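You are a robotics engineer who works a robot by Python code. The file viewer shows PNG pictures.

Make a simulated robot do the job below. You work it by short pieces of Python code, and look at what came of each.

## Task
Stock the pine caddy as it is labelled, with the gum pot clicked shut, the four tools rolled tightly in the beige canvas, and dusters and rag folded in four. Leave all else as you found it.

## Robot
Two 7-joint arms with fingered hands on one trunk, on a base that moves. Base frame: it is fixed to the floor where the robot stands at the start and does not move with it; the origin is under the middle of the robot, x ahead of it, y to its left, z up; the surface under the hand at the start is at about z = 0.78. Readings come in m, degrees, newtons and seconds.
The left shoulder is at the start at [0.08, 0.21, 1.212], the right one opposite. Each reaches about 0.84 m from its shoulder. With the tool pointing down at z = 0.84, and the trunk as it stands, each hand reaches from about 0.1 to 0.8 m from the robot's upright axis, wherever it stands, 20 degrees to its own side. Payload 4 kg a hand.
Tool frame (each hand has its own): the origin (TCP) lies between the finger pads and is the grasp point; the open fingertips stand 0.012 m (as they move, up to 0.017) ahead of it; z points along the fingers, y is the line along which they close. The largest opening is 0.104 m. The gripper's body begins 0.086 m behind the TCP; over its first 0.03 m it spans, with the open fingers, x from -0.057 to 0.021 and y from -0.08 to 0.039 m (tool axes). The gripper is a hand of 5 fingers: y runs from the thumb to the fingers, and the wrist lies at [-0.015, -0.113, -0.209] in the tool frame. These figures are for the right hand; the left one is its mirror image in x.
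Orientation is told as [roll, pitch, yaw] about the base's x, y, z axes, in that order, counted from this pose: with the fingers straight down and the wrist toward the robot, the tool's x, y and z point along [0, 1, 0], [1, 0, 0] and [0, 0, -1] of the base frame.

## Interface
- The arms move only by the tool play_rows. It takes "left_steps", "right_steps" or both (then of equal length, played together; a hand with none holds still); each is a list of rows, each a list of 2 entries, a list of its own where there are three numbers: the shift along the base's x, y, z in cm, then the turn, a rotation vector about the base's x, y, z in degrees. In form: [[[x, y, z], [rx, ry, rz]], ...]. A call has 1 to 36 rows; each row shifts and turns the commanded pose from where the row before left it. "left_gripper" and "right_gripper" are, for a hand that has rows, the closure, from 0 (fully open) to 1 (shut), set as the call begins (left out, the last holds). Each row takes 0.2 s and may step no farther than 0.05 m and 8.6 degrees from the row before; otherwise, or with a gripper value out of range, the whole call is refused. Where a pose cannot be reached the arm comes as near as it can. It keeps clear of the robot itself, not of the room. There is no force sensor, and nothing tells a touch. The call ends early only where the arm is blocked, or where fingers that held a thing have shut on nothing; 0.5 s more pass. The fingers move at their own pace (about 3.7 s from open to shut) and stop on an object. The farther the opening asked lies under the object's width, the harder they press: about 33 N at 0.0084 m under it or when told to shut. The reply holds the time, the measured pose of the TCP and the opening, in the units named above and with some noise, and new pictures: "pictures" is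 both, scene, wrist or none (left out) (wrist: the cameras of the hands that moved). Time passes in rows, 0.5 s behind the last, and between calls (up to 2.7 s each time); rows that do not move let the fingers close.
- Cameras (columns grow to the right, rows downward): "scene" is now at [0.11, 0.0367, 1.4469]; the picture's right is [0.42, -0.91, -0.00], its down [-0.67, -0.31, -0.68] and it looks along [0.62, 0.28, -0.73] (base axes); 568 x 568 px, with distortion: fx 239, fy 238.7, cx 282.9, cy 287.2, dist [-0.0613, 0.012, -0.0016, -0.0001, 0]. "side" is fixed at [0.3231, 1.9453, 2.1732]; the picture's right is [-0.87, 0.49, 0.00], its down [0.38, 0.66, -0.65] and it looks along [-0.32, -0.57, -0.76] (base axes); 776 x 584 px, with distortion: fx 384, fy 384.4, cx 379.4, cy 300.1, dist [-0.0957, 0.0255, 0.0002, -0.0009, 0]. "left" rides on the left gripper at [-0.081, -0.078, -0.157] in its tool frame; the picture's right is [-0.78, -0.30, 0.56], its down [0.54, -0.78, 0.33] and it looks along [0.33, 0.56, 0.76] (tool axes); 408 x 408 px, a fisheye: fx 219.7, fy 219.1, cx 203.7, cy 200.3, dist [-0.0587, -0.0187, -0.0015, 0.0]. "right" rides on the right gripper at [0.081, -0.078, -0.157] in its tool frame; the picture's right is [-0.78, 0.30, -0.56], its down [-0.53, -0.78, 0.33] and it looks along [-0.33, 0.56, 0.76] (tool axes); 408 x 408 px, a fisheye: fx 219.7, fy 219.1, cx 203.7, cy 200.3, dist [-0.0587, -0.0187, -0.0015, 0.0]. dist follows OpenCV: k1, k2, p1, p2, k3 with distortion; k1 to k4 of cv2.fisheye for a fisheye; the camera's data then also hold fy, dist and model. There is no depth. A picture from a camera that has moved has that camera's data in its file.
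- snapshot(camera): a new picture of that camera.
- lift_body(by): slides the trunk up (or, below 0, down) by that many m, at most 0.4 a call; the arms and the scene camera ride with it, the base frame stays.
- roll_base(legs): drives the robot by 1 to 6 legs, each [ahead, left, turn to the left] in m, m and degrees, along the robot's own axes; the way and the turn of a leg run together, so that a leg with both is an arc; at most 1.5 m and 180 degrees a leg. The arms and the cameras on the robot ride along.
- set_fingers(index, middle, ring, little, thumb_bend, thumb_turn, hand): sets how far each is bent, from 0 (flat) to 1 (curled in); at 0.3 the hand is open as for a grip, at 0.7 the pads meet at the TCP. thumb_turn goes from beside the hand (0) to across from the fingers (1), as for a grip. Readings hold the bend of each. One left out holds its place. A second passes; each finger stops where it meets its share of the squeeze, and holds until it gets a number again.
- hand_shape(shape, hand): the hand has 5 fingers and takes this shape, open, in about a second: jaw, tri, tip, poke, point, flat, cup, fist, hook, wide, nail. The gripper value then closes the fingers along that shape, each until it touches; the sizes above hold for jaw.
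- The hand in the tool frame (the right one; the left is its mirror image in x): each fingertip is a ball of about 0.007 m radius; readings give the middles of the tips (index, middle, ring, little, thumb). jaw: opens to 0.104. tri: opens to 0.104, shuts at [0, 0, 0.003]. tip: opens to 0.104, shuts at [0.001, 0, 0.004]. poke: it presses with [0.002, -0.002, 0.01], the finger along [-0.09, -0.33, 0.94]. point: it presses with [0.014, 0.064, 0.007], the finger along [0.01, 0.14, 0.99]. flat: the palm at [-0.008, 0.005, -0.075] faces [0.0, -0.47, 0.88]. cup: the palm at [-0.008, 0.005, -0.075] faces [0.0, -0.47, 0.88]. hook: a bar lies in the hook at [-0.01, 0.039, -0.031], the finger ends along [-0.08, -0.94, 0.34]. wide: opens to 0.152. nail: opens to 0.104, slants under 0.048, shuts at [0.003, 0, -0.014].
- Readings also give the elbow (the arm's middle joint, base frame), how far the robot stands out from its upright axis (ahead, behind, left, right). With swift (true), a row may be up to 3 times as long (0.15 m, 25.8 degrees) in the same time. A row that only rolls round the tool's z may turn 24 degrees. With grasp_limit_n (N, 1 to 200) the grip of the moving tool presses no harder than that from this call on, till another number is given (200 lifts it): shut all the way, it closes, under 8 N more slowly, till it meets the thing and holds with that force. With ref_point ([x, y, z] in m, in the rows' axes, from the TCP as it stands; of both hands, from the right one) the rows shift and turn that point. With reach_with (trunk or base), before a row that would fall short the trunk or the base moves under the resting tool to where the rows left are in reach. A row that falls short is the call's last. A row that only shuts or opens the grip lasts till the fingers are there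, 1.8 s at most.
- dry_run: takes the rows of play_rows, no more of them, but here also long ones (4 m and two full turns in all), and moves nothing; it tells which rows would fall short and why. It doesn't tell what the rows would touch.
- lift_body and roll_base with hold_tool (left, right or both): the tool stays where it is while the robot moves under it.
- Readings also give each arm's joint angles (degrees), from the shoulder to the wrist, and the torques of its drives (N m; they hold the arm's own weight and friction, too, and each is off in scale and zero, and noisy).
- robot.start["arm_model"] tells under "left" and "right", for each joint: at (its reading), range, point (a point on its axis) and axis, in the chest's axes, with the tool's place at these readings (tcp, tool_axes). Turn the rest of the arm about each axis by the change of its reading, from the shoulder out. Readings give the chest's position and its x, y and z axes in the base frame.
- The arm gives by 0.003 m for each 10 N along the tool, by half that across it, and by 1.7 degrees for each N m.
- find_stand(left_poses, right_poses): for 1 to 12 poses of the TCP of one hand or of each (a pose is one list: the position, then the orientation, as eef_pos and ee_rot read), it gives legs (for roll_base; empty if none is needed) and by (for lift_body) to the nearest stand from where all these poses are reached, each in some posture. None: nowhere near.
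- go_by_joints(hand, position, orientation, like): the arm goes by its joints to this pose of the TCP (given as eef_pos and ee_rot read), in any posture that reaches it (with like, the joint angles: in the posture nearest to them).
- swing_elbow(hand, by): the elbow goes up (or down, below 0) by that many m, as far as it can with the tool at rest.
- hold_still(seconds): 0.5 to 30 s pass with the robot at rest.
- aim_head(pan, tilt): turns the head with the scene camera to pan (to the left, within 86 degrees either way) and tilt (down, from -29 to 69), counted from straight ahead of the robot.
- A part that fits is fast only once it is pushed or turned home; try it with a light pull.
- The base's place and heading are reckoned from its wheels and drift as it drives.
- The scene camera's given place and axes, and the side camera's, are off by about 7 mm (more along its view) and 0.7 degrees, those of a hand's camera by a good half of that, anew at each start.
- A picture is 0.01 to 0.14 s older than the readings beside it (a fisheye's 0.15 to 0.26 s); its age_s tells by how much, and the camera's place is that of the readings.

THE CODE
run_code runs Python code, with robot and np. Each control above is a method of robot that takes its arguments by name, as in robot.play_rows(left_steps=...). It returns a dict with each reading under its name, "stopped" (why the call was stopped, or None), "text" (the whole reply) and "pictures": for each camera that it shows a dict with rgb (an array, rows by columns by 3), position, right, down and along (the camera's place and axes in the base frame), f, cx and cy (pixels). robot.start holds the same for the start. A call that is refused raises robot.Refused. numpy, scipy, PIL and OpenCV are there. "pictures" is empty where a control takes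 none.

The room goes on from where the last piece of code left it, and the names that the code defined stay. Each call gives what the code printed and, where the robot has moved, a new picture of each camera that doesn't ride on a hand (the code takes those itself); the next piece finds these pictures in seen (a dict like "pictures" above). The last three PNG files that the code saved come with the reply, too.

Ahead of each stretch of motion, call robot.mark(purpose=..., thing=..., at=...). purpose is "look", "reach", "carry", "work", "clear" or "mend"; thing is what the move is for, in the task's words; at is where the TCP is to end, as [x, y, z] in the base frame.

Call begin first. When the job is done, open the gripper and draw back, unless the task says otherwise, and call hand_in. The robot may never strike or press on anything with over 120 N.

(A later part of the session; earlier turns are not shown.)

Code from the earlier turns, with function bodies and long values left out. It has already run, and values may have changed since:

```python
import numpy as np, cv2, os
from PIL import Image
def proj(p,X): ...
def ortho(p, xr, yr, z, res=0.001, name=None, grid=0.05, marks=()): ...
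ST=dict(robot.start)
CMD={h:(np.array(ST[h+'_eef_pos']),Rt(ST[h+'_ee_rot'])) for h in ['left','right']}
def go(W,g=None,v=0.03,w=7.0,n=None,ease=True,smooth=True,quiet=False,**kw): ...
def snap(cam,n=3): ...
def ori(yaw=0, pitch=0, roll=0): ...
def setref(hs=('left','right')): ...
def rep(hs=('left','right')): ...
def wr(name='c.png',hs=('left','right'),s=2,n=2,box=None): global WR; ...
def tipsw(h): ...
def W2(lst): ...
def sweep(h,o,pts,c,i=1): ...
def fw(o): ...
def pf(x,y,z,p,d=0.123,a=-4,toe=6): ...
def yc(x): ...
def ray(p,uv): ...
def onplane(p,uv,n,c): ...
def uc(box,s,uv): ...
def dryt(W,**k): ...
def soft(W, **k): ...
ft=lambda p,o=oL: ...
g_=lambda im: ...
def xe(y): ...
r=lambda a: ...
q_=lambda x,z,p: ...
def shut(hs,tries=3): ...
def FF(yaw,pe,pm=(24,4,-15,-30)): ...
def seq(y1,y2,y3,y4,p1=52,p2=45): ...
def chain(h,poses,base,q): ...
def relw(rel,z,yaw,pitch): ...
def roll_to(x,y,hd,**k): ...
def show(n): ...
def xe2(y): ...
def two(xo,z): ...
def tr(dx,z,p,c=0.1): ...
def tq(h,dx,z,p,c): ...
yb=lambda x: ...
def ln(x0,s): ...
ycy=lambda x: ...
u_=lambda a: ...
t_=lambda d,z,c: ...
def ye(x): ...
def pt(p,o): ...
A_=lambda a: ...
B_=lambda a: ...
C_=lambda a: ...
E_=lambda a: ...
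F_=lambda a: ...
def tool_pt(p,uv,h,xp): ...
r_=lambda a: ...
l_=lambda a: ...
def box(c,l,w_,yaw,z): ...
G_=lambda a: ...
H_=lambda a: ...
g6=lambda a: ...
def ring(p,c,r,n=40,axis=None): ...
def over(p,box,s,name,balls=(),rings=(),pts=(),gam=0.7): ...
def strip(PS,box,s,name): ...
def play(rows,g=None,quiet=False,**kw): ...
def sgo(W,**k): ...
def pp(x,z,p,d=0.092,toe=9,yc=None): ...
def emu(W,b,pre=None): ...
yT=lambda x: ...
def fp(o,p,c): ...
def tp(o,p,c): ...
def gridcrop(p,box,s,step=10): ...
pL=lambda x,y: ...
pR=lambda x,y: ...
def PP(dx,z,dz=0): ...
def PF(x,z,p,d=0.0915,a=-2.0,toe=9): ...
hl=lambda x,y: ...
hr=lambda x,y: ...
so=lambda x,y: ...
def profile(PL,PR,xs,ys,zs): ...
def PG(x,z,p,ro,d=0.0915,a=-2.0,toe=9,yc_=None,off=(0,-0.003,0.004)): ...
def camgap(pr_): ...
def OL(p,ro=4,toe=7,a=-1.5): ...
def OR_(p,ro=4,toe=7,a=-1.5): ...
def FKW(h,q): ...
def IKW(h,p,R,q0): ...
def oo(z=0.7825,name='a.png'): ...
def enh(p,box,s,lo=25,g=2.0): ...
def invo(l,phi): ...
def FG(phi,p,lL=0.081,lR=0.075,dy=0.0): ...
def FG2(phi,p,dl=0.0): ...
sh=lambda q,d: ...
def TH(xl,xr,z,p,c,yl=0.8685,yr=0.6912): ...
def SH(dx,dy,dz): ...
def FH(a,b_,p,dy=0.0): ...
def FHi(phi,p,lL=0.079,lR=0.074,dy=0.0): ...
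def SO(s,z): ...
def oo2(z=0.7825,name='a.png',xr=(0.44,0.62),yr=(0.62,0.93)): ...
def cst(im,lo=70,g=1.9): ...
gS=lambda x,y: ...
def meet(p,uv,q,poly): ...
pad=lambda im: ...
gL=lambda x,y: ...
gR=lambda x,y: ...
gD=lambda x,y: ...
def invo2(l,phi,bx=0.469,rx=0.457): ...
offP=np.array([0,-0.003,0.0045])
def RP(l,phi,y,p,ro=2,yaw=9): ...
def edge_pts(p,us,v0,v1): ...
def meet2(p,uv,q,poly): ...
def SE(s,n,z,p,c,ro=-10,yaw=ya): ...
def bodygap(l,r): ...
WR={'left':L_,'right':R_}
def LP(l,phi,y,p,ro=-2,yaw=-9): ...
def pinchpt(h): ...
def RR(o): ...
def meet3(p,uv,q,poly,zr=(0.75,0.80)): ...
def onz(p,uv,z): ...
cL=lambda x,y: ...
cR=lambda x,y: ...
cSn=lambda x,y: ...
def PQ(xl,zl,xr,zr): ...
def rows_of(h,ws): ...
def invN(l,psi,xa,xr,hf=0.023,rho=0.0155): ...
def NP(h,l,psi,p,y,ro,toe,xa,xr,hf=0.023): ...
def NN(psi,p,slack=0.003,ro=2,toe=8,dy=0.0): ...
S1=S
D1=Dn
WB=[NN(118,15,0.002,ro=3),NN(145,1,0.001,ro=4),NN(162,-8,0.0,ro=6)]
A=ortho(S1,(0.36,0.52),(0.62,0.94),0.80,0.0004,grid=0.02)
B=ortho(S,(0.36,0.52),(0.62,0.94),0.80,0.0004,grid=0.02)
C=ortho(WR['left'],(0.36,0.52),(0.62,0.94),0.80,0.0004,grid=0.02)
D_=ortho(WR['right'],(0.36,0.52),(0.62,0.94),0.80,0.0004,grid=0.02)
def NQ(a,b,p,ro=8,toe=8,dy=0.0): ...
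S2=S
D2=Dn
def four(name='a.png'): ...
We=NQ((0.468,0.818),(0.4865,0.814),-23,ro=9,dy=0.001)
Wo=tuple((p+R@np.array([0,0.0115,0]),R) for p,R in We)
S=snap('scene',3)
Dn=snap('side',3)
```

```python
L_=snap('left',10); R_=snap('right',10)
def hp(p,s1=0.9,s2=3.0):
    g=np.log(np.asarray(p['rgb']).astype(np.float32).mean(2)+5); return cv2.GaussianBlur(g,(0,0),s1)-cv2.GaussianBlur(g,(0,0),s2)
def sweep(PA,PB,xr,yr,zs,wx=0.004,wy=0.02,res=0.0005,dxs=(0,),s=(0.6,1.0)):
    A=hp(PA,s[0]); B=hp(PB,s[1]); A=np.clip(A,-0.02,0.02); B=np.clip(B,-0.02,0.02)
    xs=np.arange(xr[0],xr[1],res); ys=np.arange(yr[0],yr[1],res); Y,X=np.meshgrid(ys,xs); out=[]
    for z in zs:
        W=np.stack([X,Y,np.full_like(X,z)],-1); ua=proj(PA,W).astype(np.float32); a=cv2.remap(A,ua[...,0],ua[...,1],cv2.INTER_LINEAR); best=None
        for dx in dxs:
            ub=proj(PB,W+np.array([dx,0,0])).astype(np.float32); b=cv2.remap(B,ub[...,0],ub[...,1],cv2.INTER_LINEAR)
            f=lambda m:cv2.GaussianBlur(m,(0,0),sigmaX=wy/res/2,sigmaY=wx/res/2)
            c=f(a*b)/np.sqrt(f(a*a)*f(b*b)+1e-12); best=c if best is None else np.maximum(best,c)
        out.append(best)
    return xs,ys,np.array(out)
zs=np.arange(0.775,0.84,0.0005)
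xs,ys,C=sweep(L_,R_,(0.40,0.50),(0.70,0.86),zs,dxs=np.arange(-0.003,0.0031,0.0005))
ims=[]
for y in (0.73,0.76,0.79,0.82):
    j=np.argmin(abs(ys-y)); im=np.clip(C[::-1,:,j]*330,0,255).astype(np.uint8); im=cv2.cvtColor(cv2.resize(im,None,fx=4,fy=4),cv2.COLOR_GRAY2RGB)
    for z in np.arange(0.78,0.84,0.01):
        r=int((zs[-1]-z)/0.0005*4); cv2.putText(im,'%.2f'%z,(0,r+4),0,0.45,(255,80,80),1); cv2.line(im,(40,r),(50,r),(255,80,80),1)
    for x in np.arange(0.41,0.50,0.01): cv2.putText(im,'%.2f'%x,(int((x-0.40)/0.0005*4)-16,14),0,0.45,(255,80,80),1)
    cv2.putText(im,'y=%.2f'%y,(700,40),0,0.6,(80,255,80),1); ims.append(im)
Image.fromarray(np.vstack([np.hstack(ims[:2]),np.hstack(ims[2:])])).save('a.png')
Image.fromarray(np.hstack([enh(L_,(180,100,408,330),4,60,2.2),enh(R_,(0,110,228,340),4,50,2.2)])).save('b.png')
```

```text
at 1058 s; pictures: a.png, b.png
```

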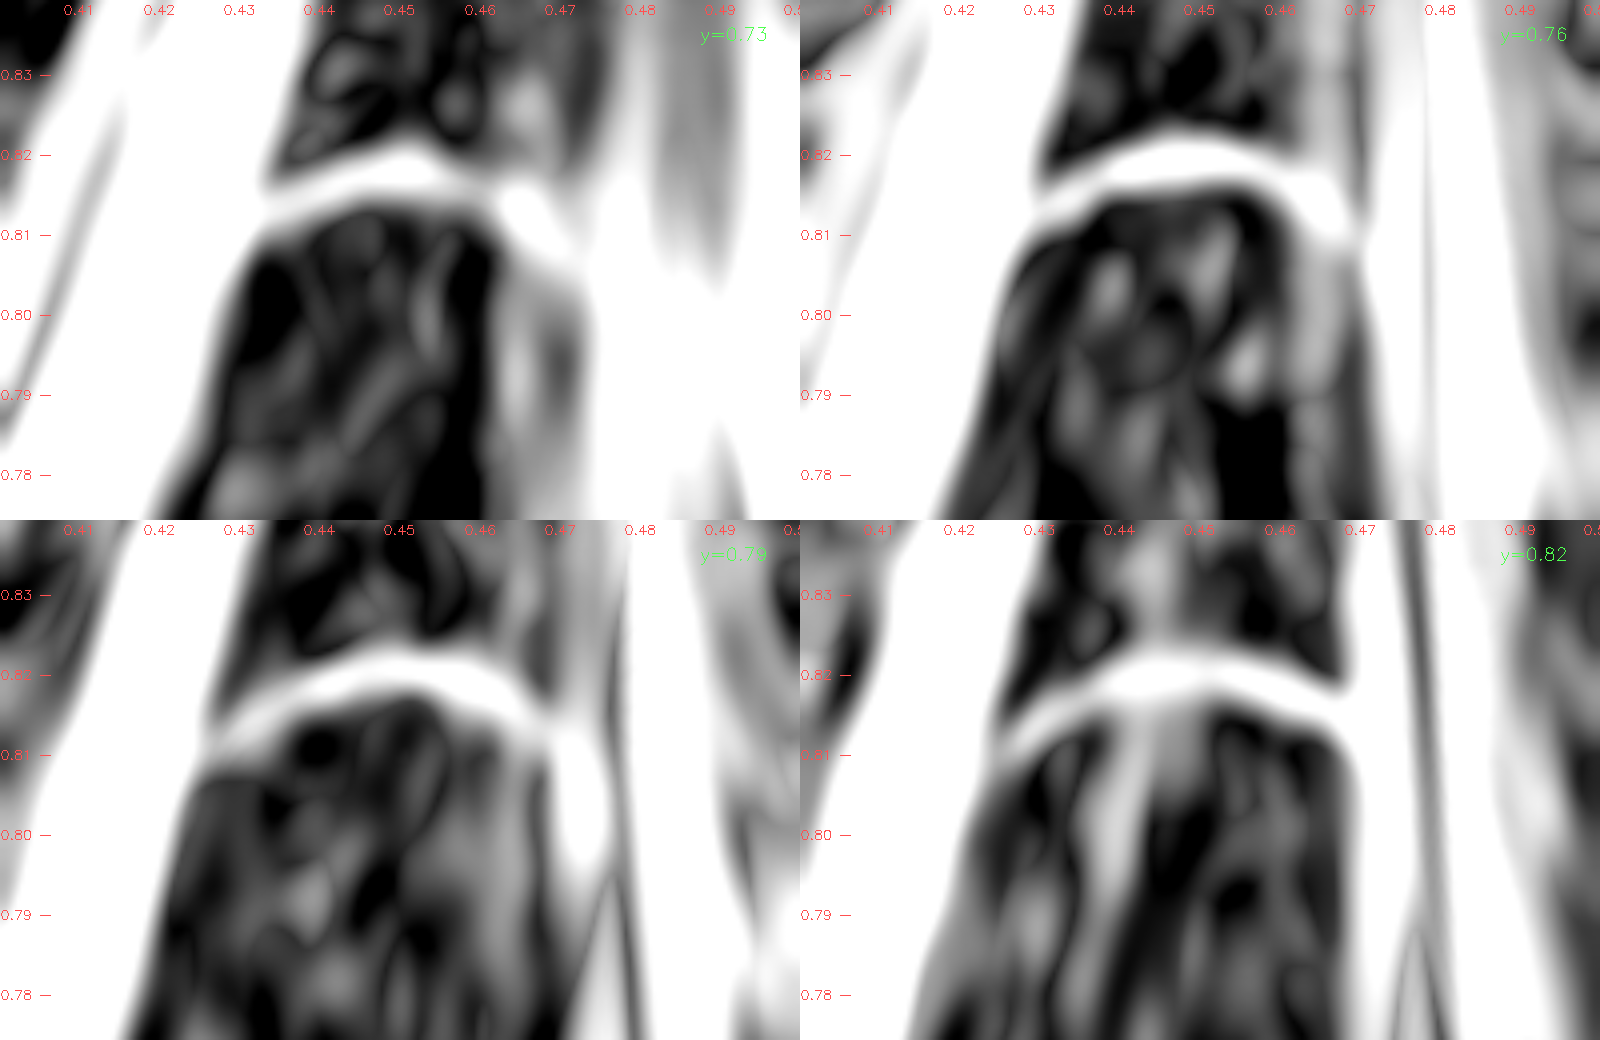

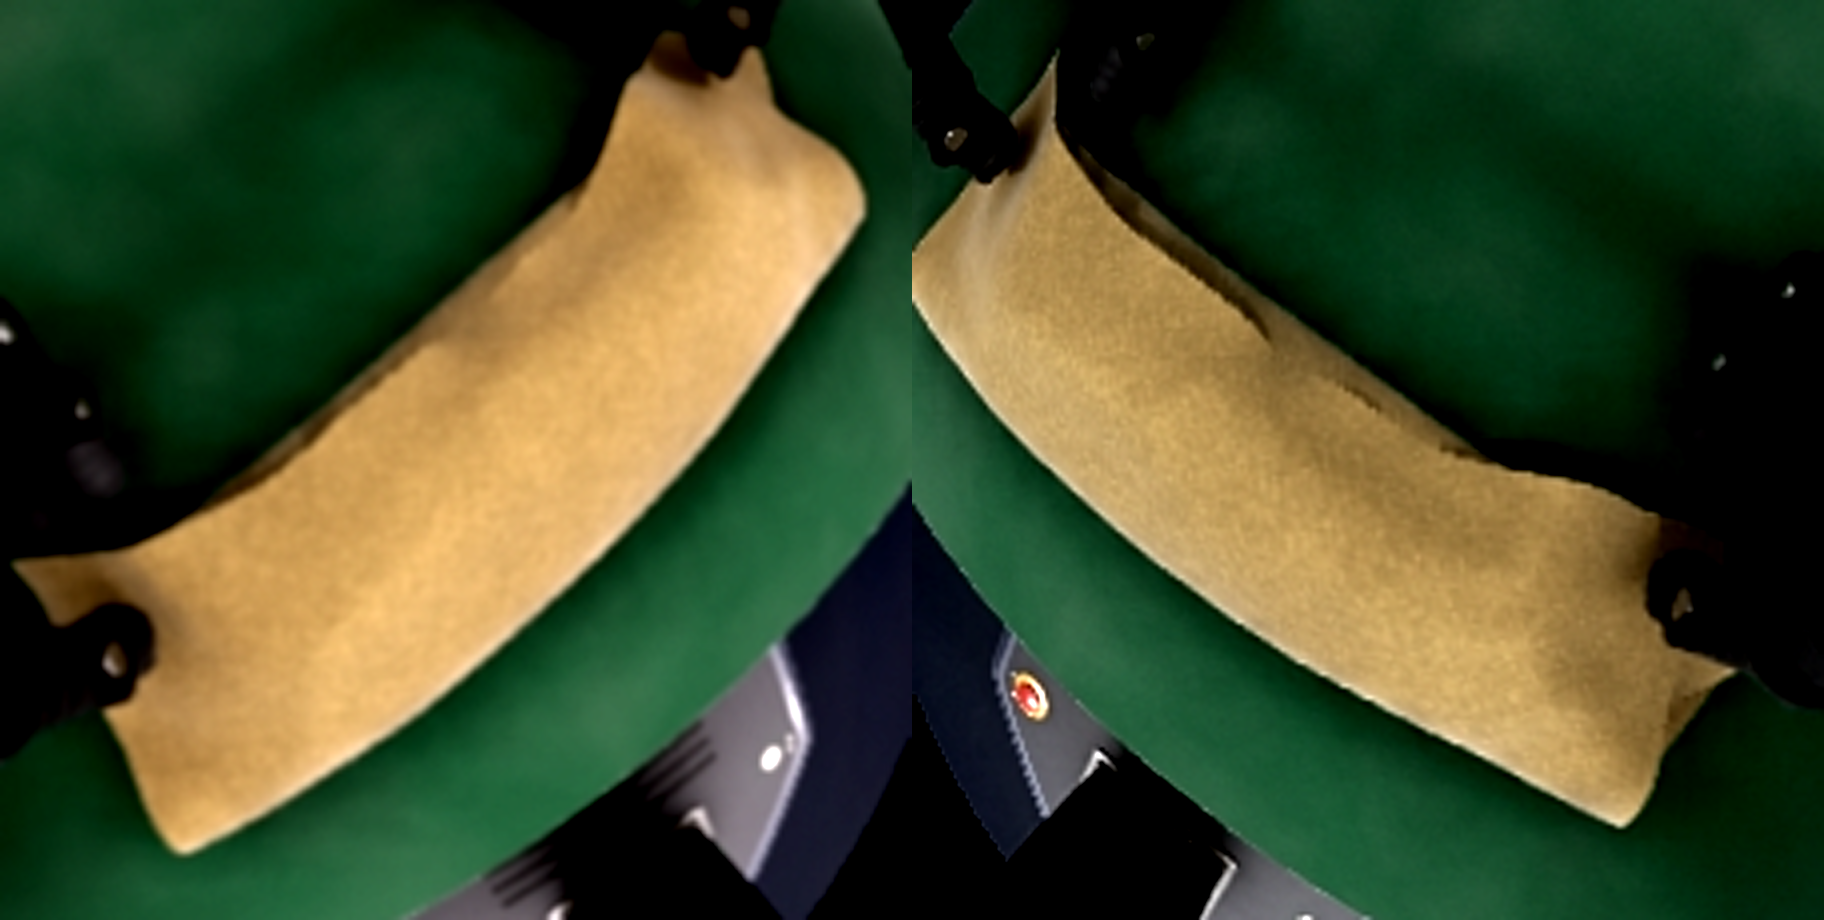

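```python
aR0=2.4; yA=0.846; yB=0.724
def OG(h,p,ro=14.5,toe=3,a=aR0):
    sg=1 if h=='right' else -1; return ori(a+sg*toe,p,sg*ro)
def FW(xl,zl,xr,zr,p,c,ro=14.5,yl=yA,yr=yB): return (fp(OG('left',p,ro),(xl,yl,zl),c),fp(OG('right',p,ro),(xr,yr,zr),c))
cW=0.27
up=tuple((CMD[h][0]+np.array([0.003,0,0.02]),OG(h,-19,10,7,-0.5)) for h in ('left','right'))
WA=[up,FW(0.486,0.838,0.497,0.836,-9,cW,13,0.858,0.708),FW(0.476,0.832,0.482,0.832,-3,cW)]
WB=[FW(0.4775,0.820,0.484,0.820,-2.5,cW),FW(0.4825,0.808,0.4875,0.808,-2.5,cW),FW(0.486,0.798,0.4895,0.798,-2.5,cW),FW(0.4865,0.7912,0.49,0.7912,-2.5,cW)]
for w_ in WA+WB: print(np.round(w_[0][0],4),np.round(w_[1][0],4),camgap(w_))
print(dryt(W2(WA+WB)))
```

```text
[0.486  0.876  0.8364] [0.5046 0.6818 0.8324] 0.0966
[0.4417 0.8594 0.849 ] [0.453  0.7029 0.847 ] 0.0751
[0.4308 0.8475 0.8382] [0.4371 0.7187 0.8382] 0.058
[0.4323 0.8475 0.8259] [0.439  0.7187 0.8259] 0.0582
[0.4373 0.8475 0.8139] [0.4425 0.7187 0.8139] 0.0581
[0.4408 0.8475 0.8039] [0.4445 0.7187 0.8039] 0.0581
[0.4413 0.8475 0.7971] [0.445  0.7187 0.7971] 0.0581
every row is in reach
at 1058 s; pictures: scene, side
```

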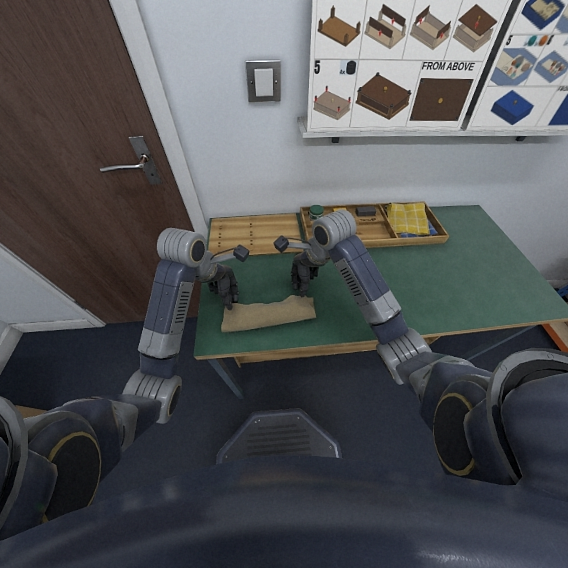

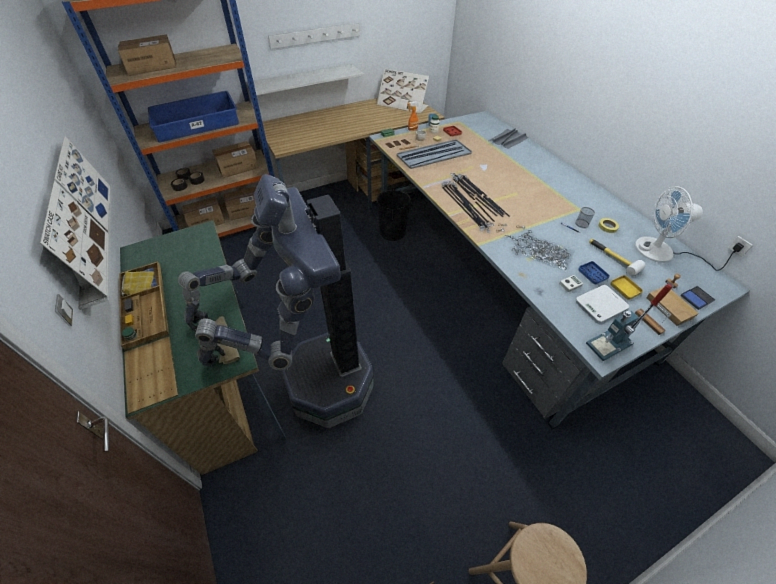

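```python
robot.mark(purpose='reach',thing='tool roll',at=[0.441,0.8475,0.797])
sgo(W2(WA),g={'left':cW,'right':cW},v=0.007,w=3)
wr('c.png',n=6); S=snap('scene',3); Dn=snap('side',3); L_,R_=WR['left'],WR['right']
four('b.png')
def prof(name,ylist,xr=(0.40,0.50),zr=(0.775,0.84)):
    zs=np.arange(zr[0],zr[1],0.0005)
    xs,ys,C=sweep(WR['left'],WR['right'],xr,(min(ylist)-0.02,max(ylist)+0.02),zs,dxs=np.arange(-0.003,0.0031,0.0005)); ims=[]
    for y in ylist:
        j=np.argmin(abs(ys-y)); im=np.clip(C[::-1,:,j]*300,0,255).astype(np.uint8); im=cv2.cvtColor(cv2.resize(im,None,fx=4,fy=4),cv2.COLOR_GRAY2RGB)
        for z in np.arange(0.78,zr[1],0.01):
            r=int((zs[-1]-z)/0.0005*4); cv2.putText(im,'%.2f'%z,(0,r+4),0,0.45,(255,80,80),1); cv2.line(im,(40,r),(50,r),(255,80,80),1)
        for x in np.arange(xr[0]+0.01,xr[1],0.01): cv2.putText(im,'%.2f'%x,(int((x-xr[0])/0.0005*4)-16,14),0,0.45,(255,80,80),1)
        cv2.putText(im,'y=%.2f'%y,(700,40),0,0.6,(80,255,80),1); ims.append(im)
    Image.fromarray(np.vstack([np.hstack(ims[:2]),np.hstack(ims[2:])])).save(name)
for h in ('left','right'): print(np.round(tipsw(h)[[0,1,4]],4))
```

```text
left pos [0.4313, 0.8484, 0.8384] rot [-14.6, 3.1, -0.8] gap 0.0778 err mm [0.5 0.9 0.2] q [7.9, 5.9, -28.9, 124.5, 0.2, -93.2, 29.6] tq [-0.07, 5.13, 0.45, 4.88, 0.05, 0.82, -0.04]
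right pos [0.436, 0.7181, 0.8392] rot [14.4, 3.0, 5.4] gap 0.076 err mm [-1.1 -0.6  1. ] q [27.2, 13.5, -48.2, 120.1, 12.8, -91.9, 24.7] tq [-0.09, 5.55, 0.59, 4.14, -0.03, 0.93, -0.05]
[[0.4765 0.8378 0.8342]
 [0.4761 0.8543 0.8304]
 [0.3857 0.8478 0.8376]]
[[0.4798 0.7323 0.835 ]
 [0.4807 0.7141 0.8311]
 [0.3898 0.714  0.8387]]
at 1063 s; pictures: scene, side, c.png, b.png
```

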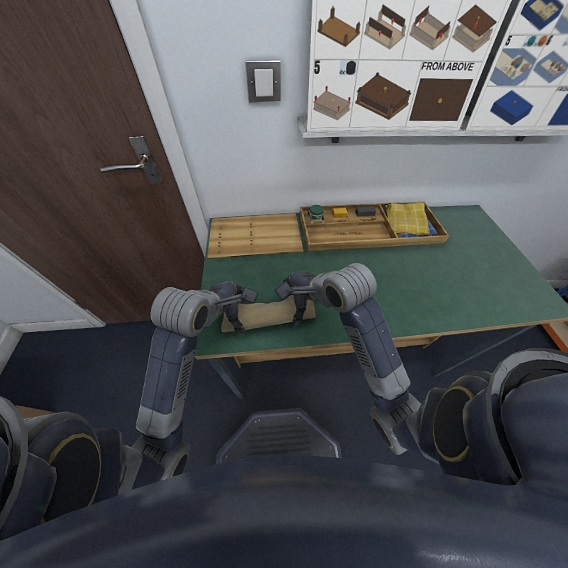

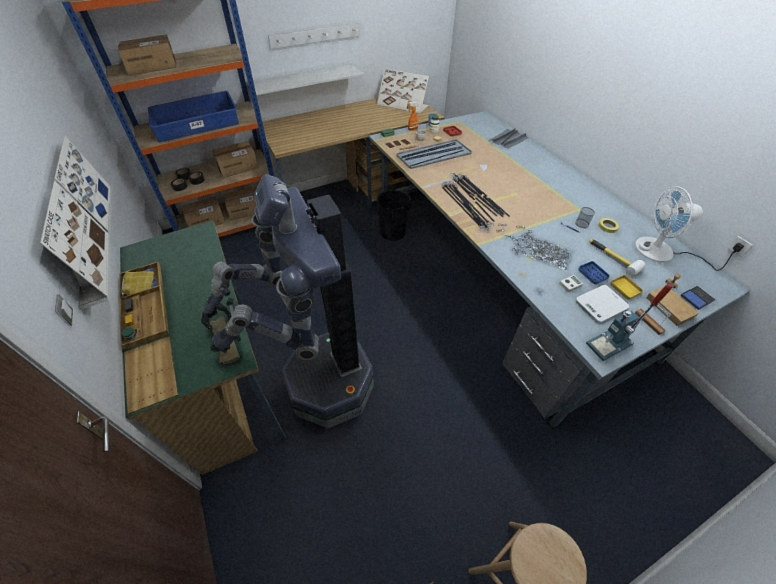

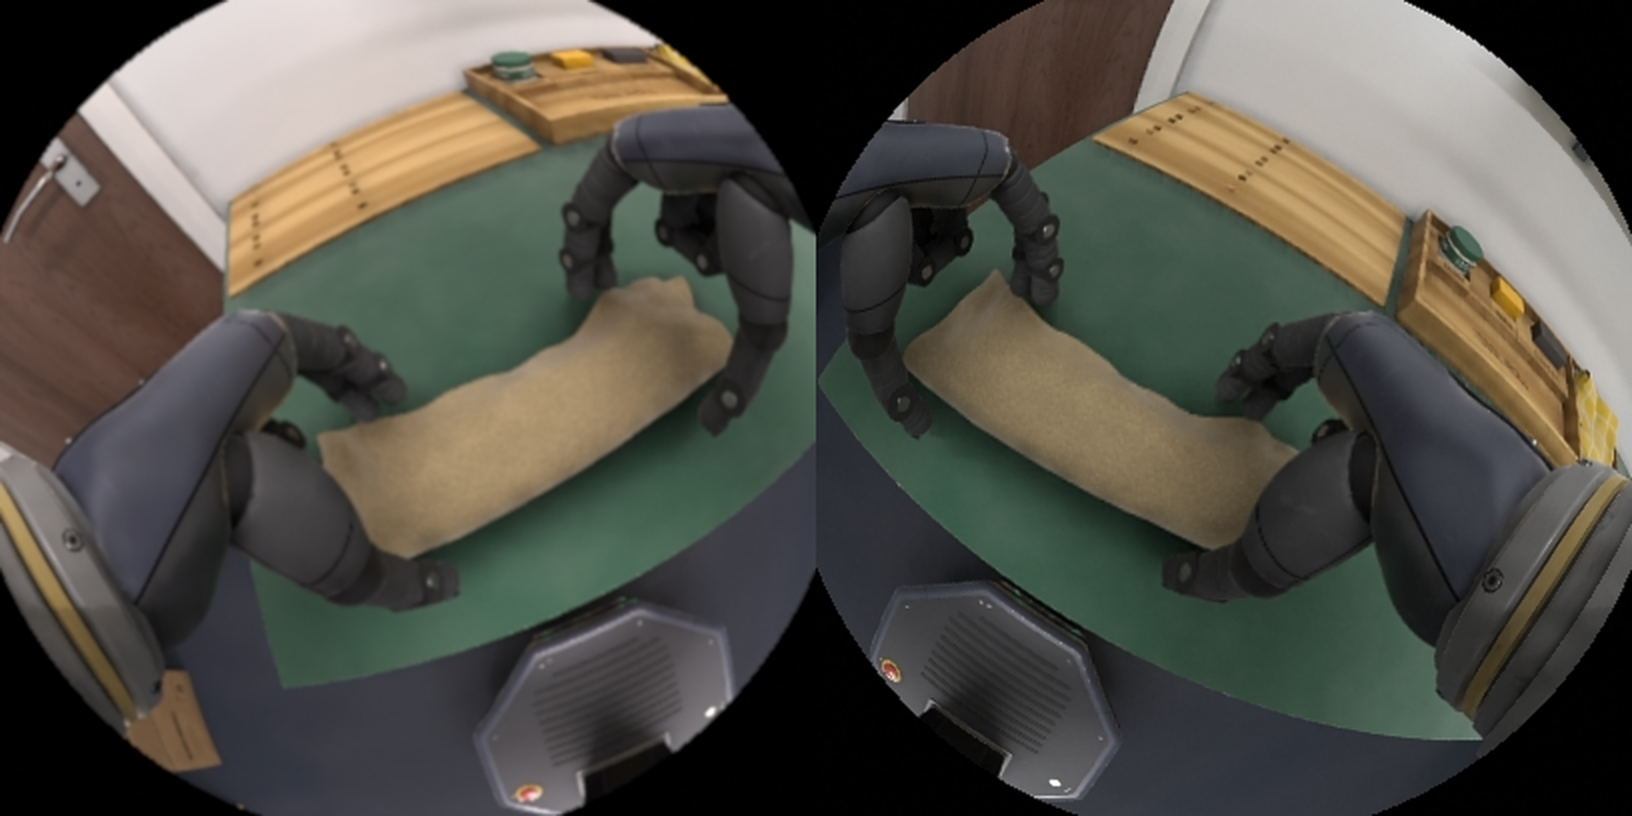

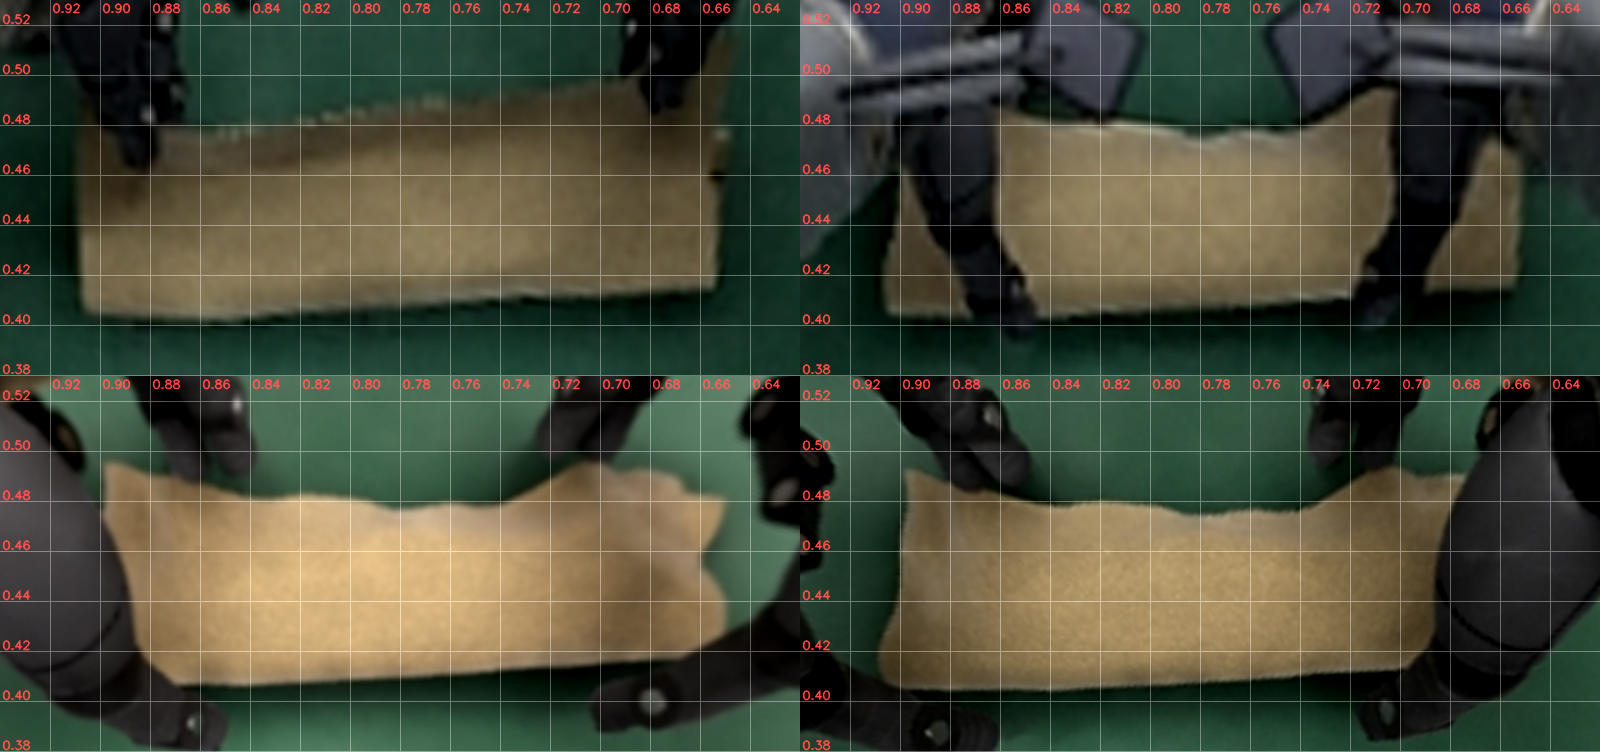

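```python
yB=0.728
WB=[FW(0.4775,0.820,0.484,0.820,-2.5,cW,yr=0.725),FW(0.4825,0.808,0.4875,0.808,-2.5,cW,yr=0.726),FW(0.486,0.798,0.4895,0.798,-2.5,cW,yr=0.727),FW(0.4865,0.7915,0.49,0.7915,-2.5,cW,yr=yB)]
setref()
sgo(W2(WB),v=0.005,quiet=True); rep()
robot.mark(purpose='work',thing='tool roll, squeezed tight',at=[0.448,0.8475,0.797])
c1=0.43
go(W2([FW(0.4845,0.7915,0.4885,0.7915,-2.5,c1,yr=yB)]),g={'left':c1,'right':c1},n=5,ease=False,quiet=True,grasp_limit_n=10); rep()
for h in ('left','right'): print(np.round(tipsw(h)[[0,1,4]],4))
wr('c.png',n=6); S=snap('scene',3); four('b.png'); prof('a.png',(0.75,0.77,0.79,0.82))
```

```text
l cmd z 0.7974 err [0.1 0.7 0.1] F [ 1.4 -0.4 -1.3] gap 0.0778 tipz [  4.2   3.7 -55.3 -61.9   3.5] tipy [ 45.5  45.1  -7.   -8.6 -45.5]
r cmd z 0.7974 err [-0.5 -0.5  0.3] F [ 2.1  0.7 -2.1] gap 0.076 tipz [  4.3   3.6 -56.  -61.4   2.9] tipy [ 45.1  44.5  -6.5  -7.5 -46.3]
l cmd z 0.7970 err [ 0.7  0.9 -0.1] F [ 0.5 -0.6 -0.5] gap 0.05 tipz [  3.7   3.4 -59.9 -66.2   3.7] tipy [ 33.1  31.8  -8.4  -8.6 -32. ]
r cmd z 0.7970 err [-0.3 -0.1  0.7] F [ 2.7  1.1 -1.2] gap 0.049 tipz [  4.4   2.5 -59.  -64.8   3.2] tipy [ 31.4  30.6  -7.2  -8.1 -31.9]
[[0.4811 0.8381 0.794 ]
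 [0.4799 0.8548 0.7901]
 [0.4162 0.8489 0.7946]]
[[0.4818 0.7354 0.7941]
 [0.4825 0.7182 0.7917]
 [0.4195 0.7214 0.796 ]]
at 1079 s; pictures: scene, side, c.png, b.png, a.png
```

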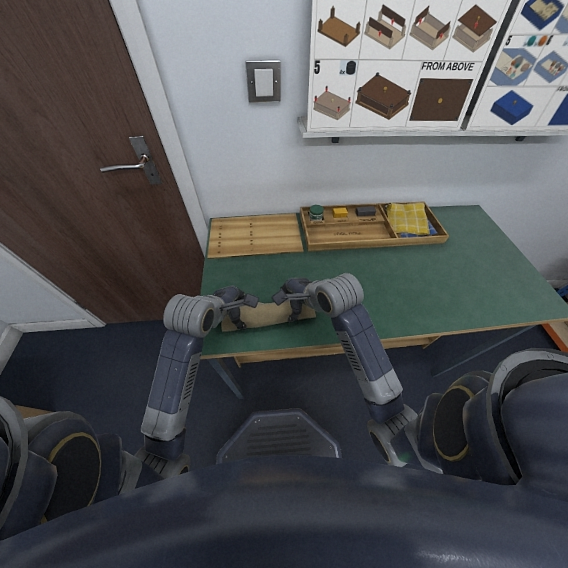

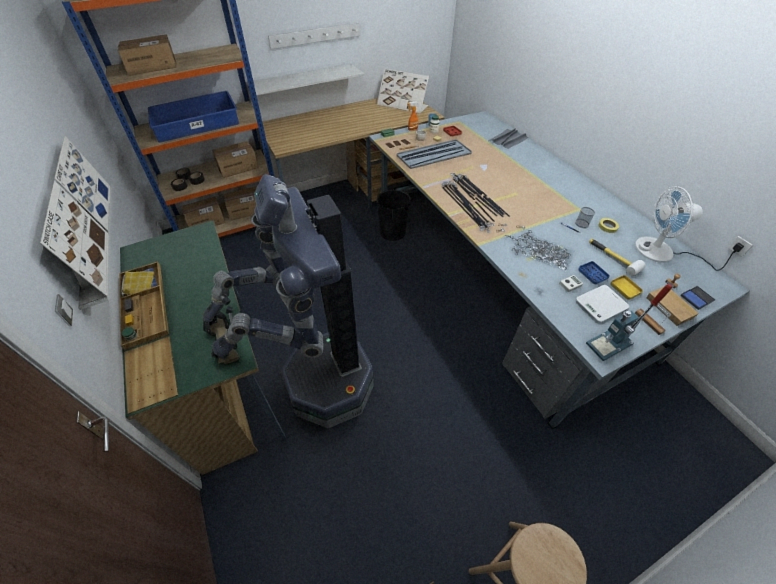

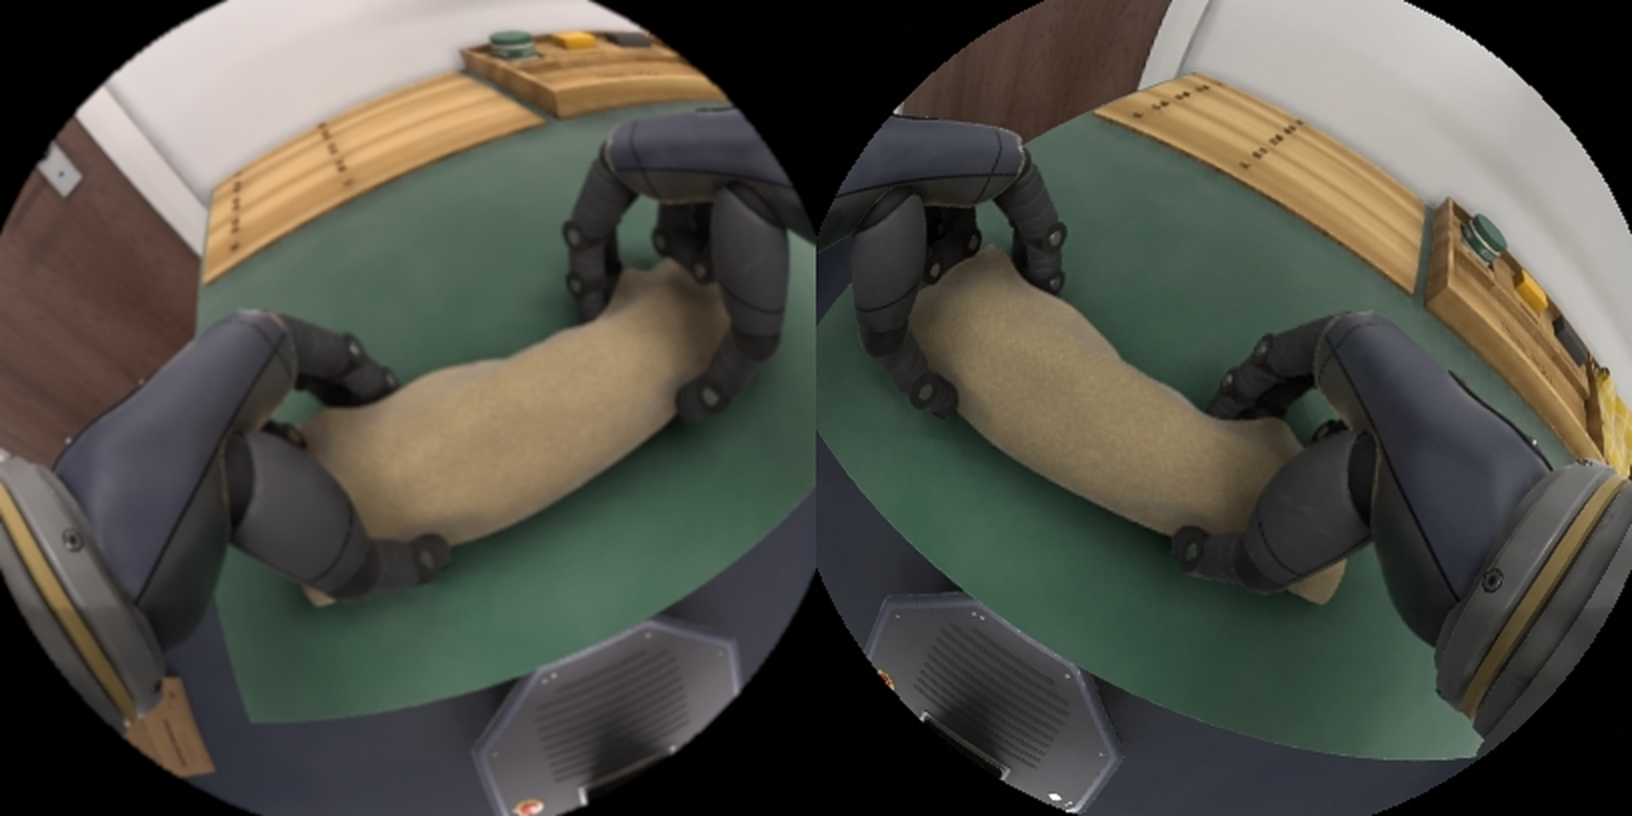

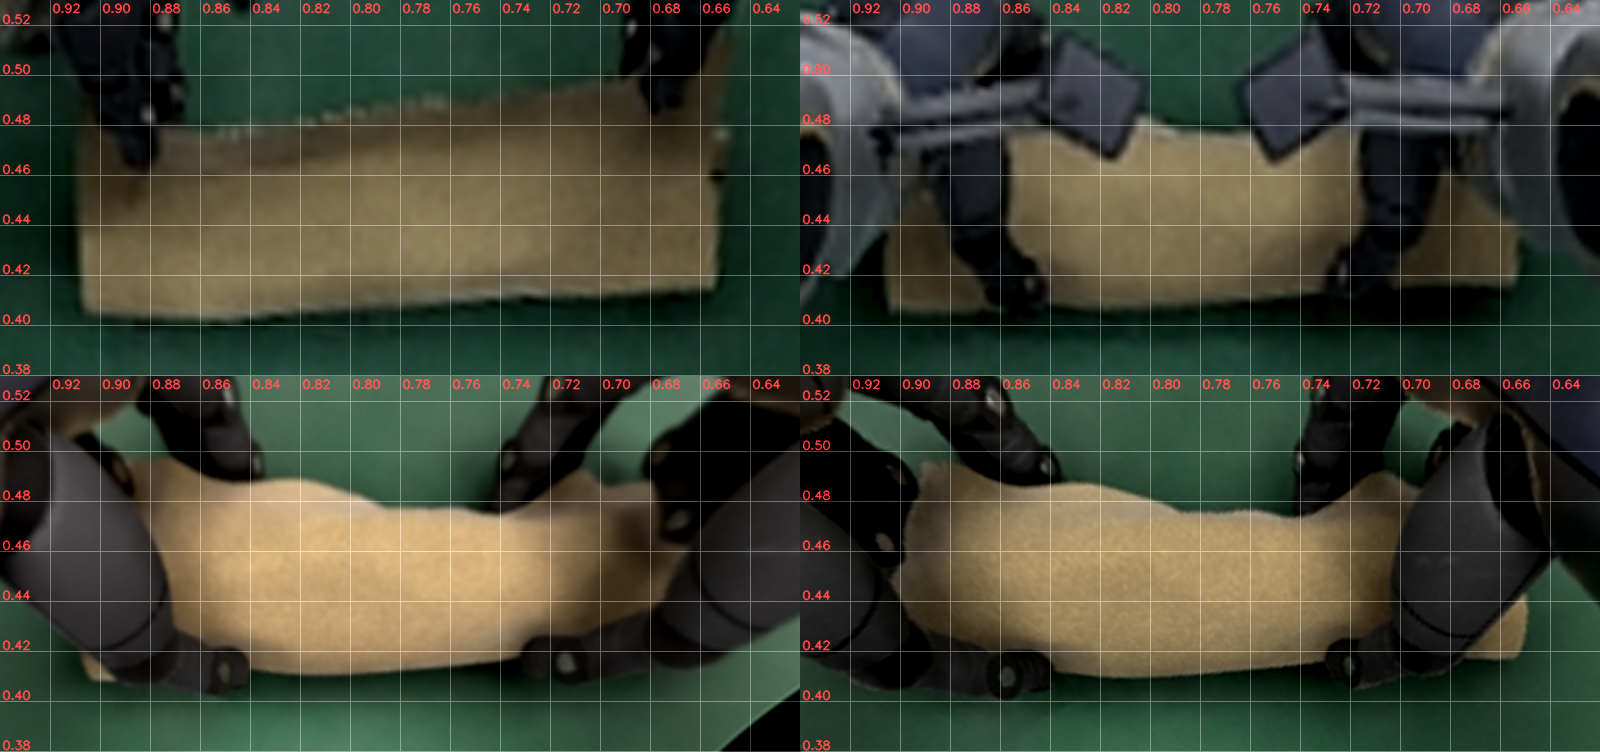

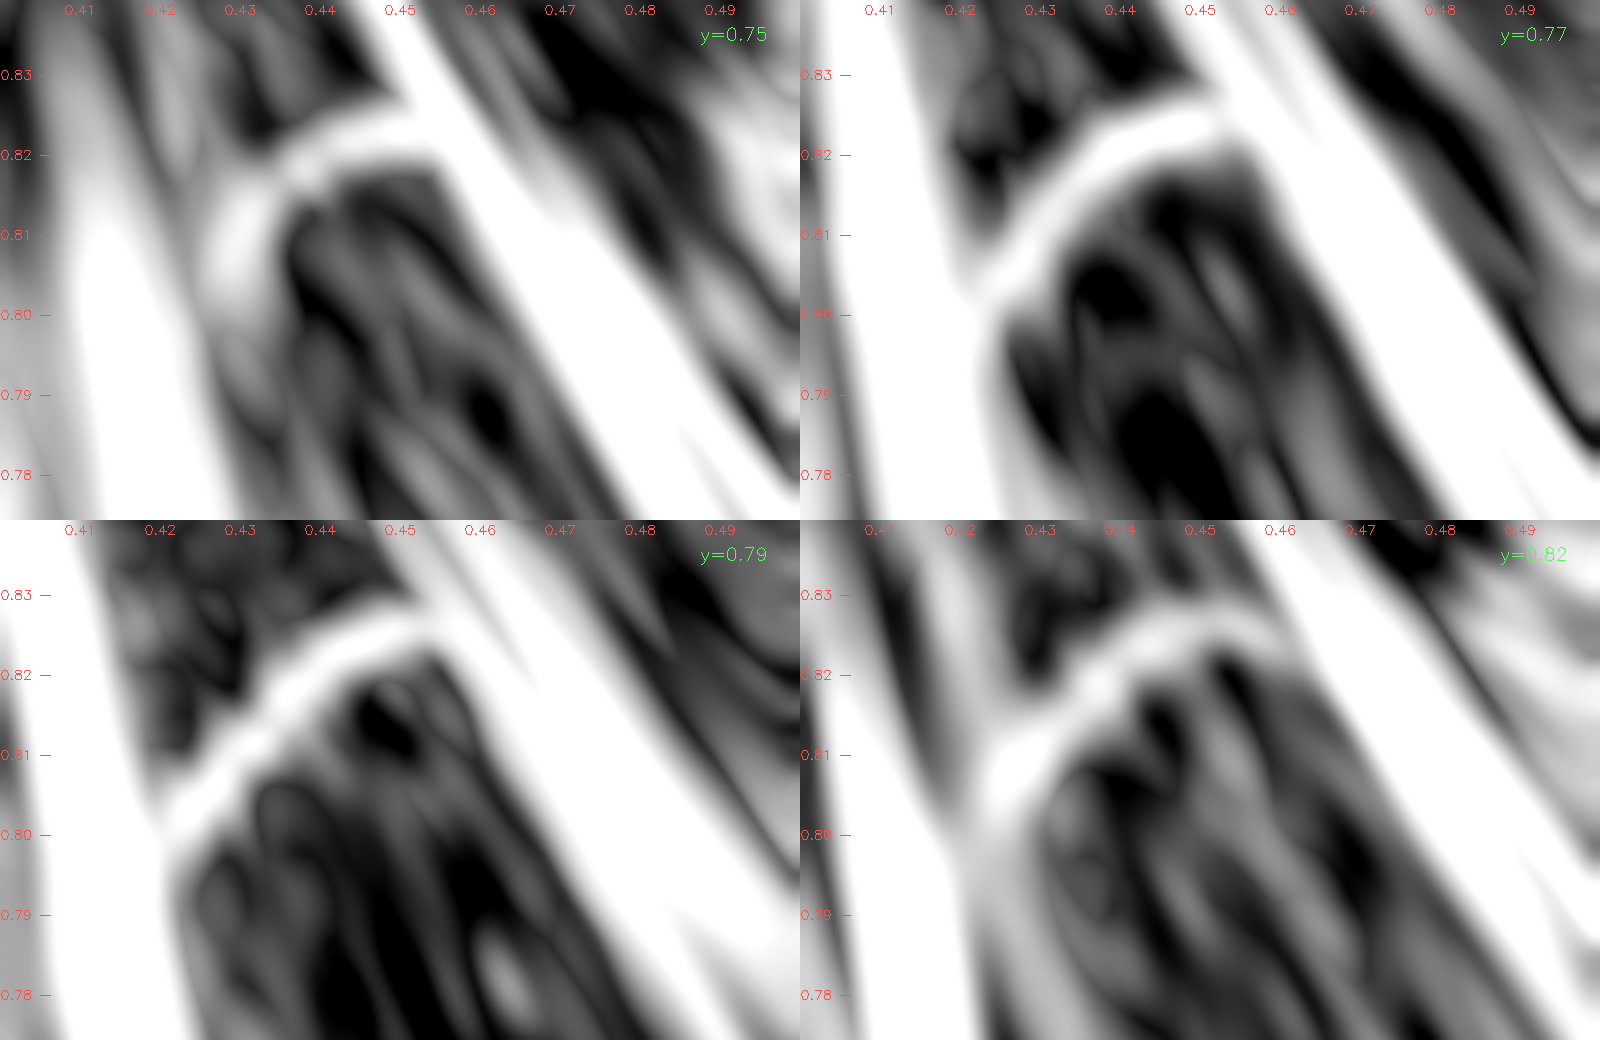

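```python
WRq=WR; Sq=S
def FL(x,z,p,c,y=0.846,ro=14.5,toe=3): return fp(OG('left',p,ro,toe),(x,y,z),c)
def FR(x,z,p,c,y=0.728,ro=14.5,toe=3): return fp(OG('right',p,ro,toe),(x,y,z),c)
cO_=0.36
Wl=[FL(0.4815,0.7925,-2.5,cO_)]
Wl2=[FL(0.4805,0.801,-12,cO_,ro=13),FL(0.478,0.811,-20,cO_,ro=11),FL(0.4745,0.820,-22,cO_,ro=10)]
print(dryt({'left':Wl+Wl2+[FL(0.467,0.836,-22,1.0,ro=10)]}))
for w_ in Wl+Wl2: print(np.round(w_[0],4),'thumb',np.round(w_[0]+w_[1]@np.array([0,-(0.0075+0.052*(1-cO_)),0.003]),4),camgap((w_,CMD['right'])))
robot.mark(purpose='reach',thing='beige canvas, loose outer edge (left half)',at=[float(v) for v in Wl2[-1][0]])
soft({'left':Wl},g={'left':cO_},n=4,ease=False,quiet=True)
print(ST['left_finger_gap'],np.round(tipsw('left')[[0,1,4]],4))
sgo({'left':Wl2},v=0.005,w=3)
print(np.round(tipsw('left')[[0,1,4]],4), ST['right_finger_gap'])
wr('c.png',n=4)
Image.fromarray(np.hstack([enh(WR['left'],(150,130,350,330),4.5,20,1.7),enh(WR['right'],(20,90,220,290),4.5,20,1.7)])).save('a.png')
```

```text
every row is in reach
[0.4409 0.8474 0.7981] thumb [0.4001 0.8471 0.797 ] 0.0538
[0.4414 0.8473 0.8133] thumb [0.4009 0.8471 0.8189] 0.0585
[0.441  0.8472 0.8286] thumb [0.4017 0.847  0.8398] 0.0759
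[0.4382 0.8471 0.8389] thumb [0.3993 0.847  0.8515] 0.0822
0.0655 [[0.4814 0.8381 0.7943]
 [0.4812 0.8557 0.7896]
 [0.4001 0.8487 0.7973]]
left pos [0.4388, 0.8475, 0.839] rot [-10.2, 22.3, -0.6] gap 0.0655 err mm [0.6 0.4 0.1] q [4.1, 25.2, -25.4, 109.3, 13.3, -114.2, 35.8] tq [-0.43, 8.43, 1.31, 4.07, 0.08, 0.39, 0.0]
[[0.475  0.8378 0.8213]
 [0.4737 0.8557 0.8183]
 [0.3996 0.848  0.852 ]] 0.0479
at 1086 s; pictures: scene, side, c.png, a.png
```

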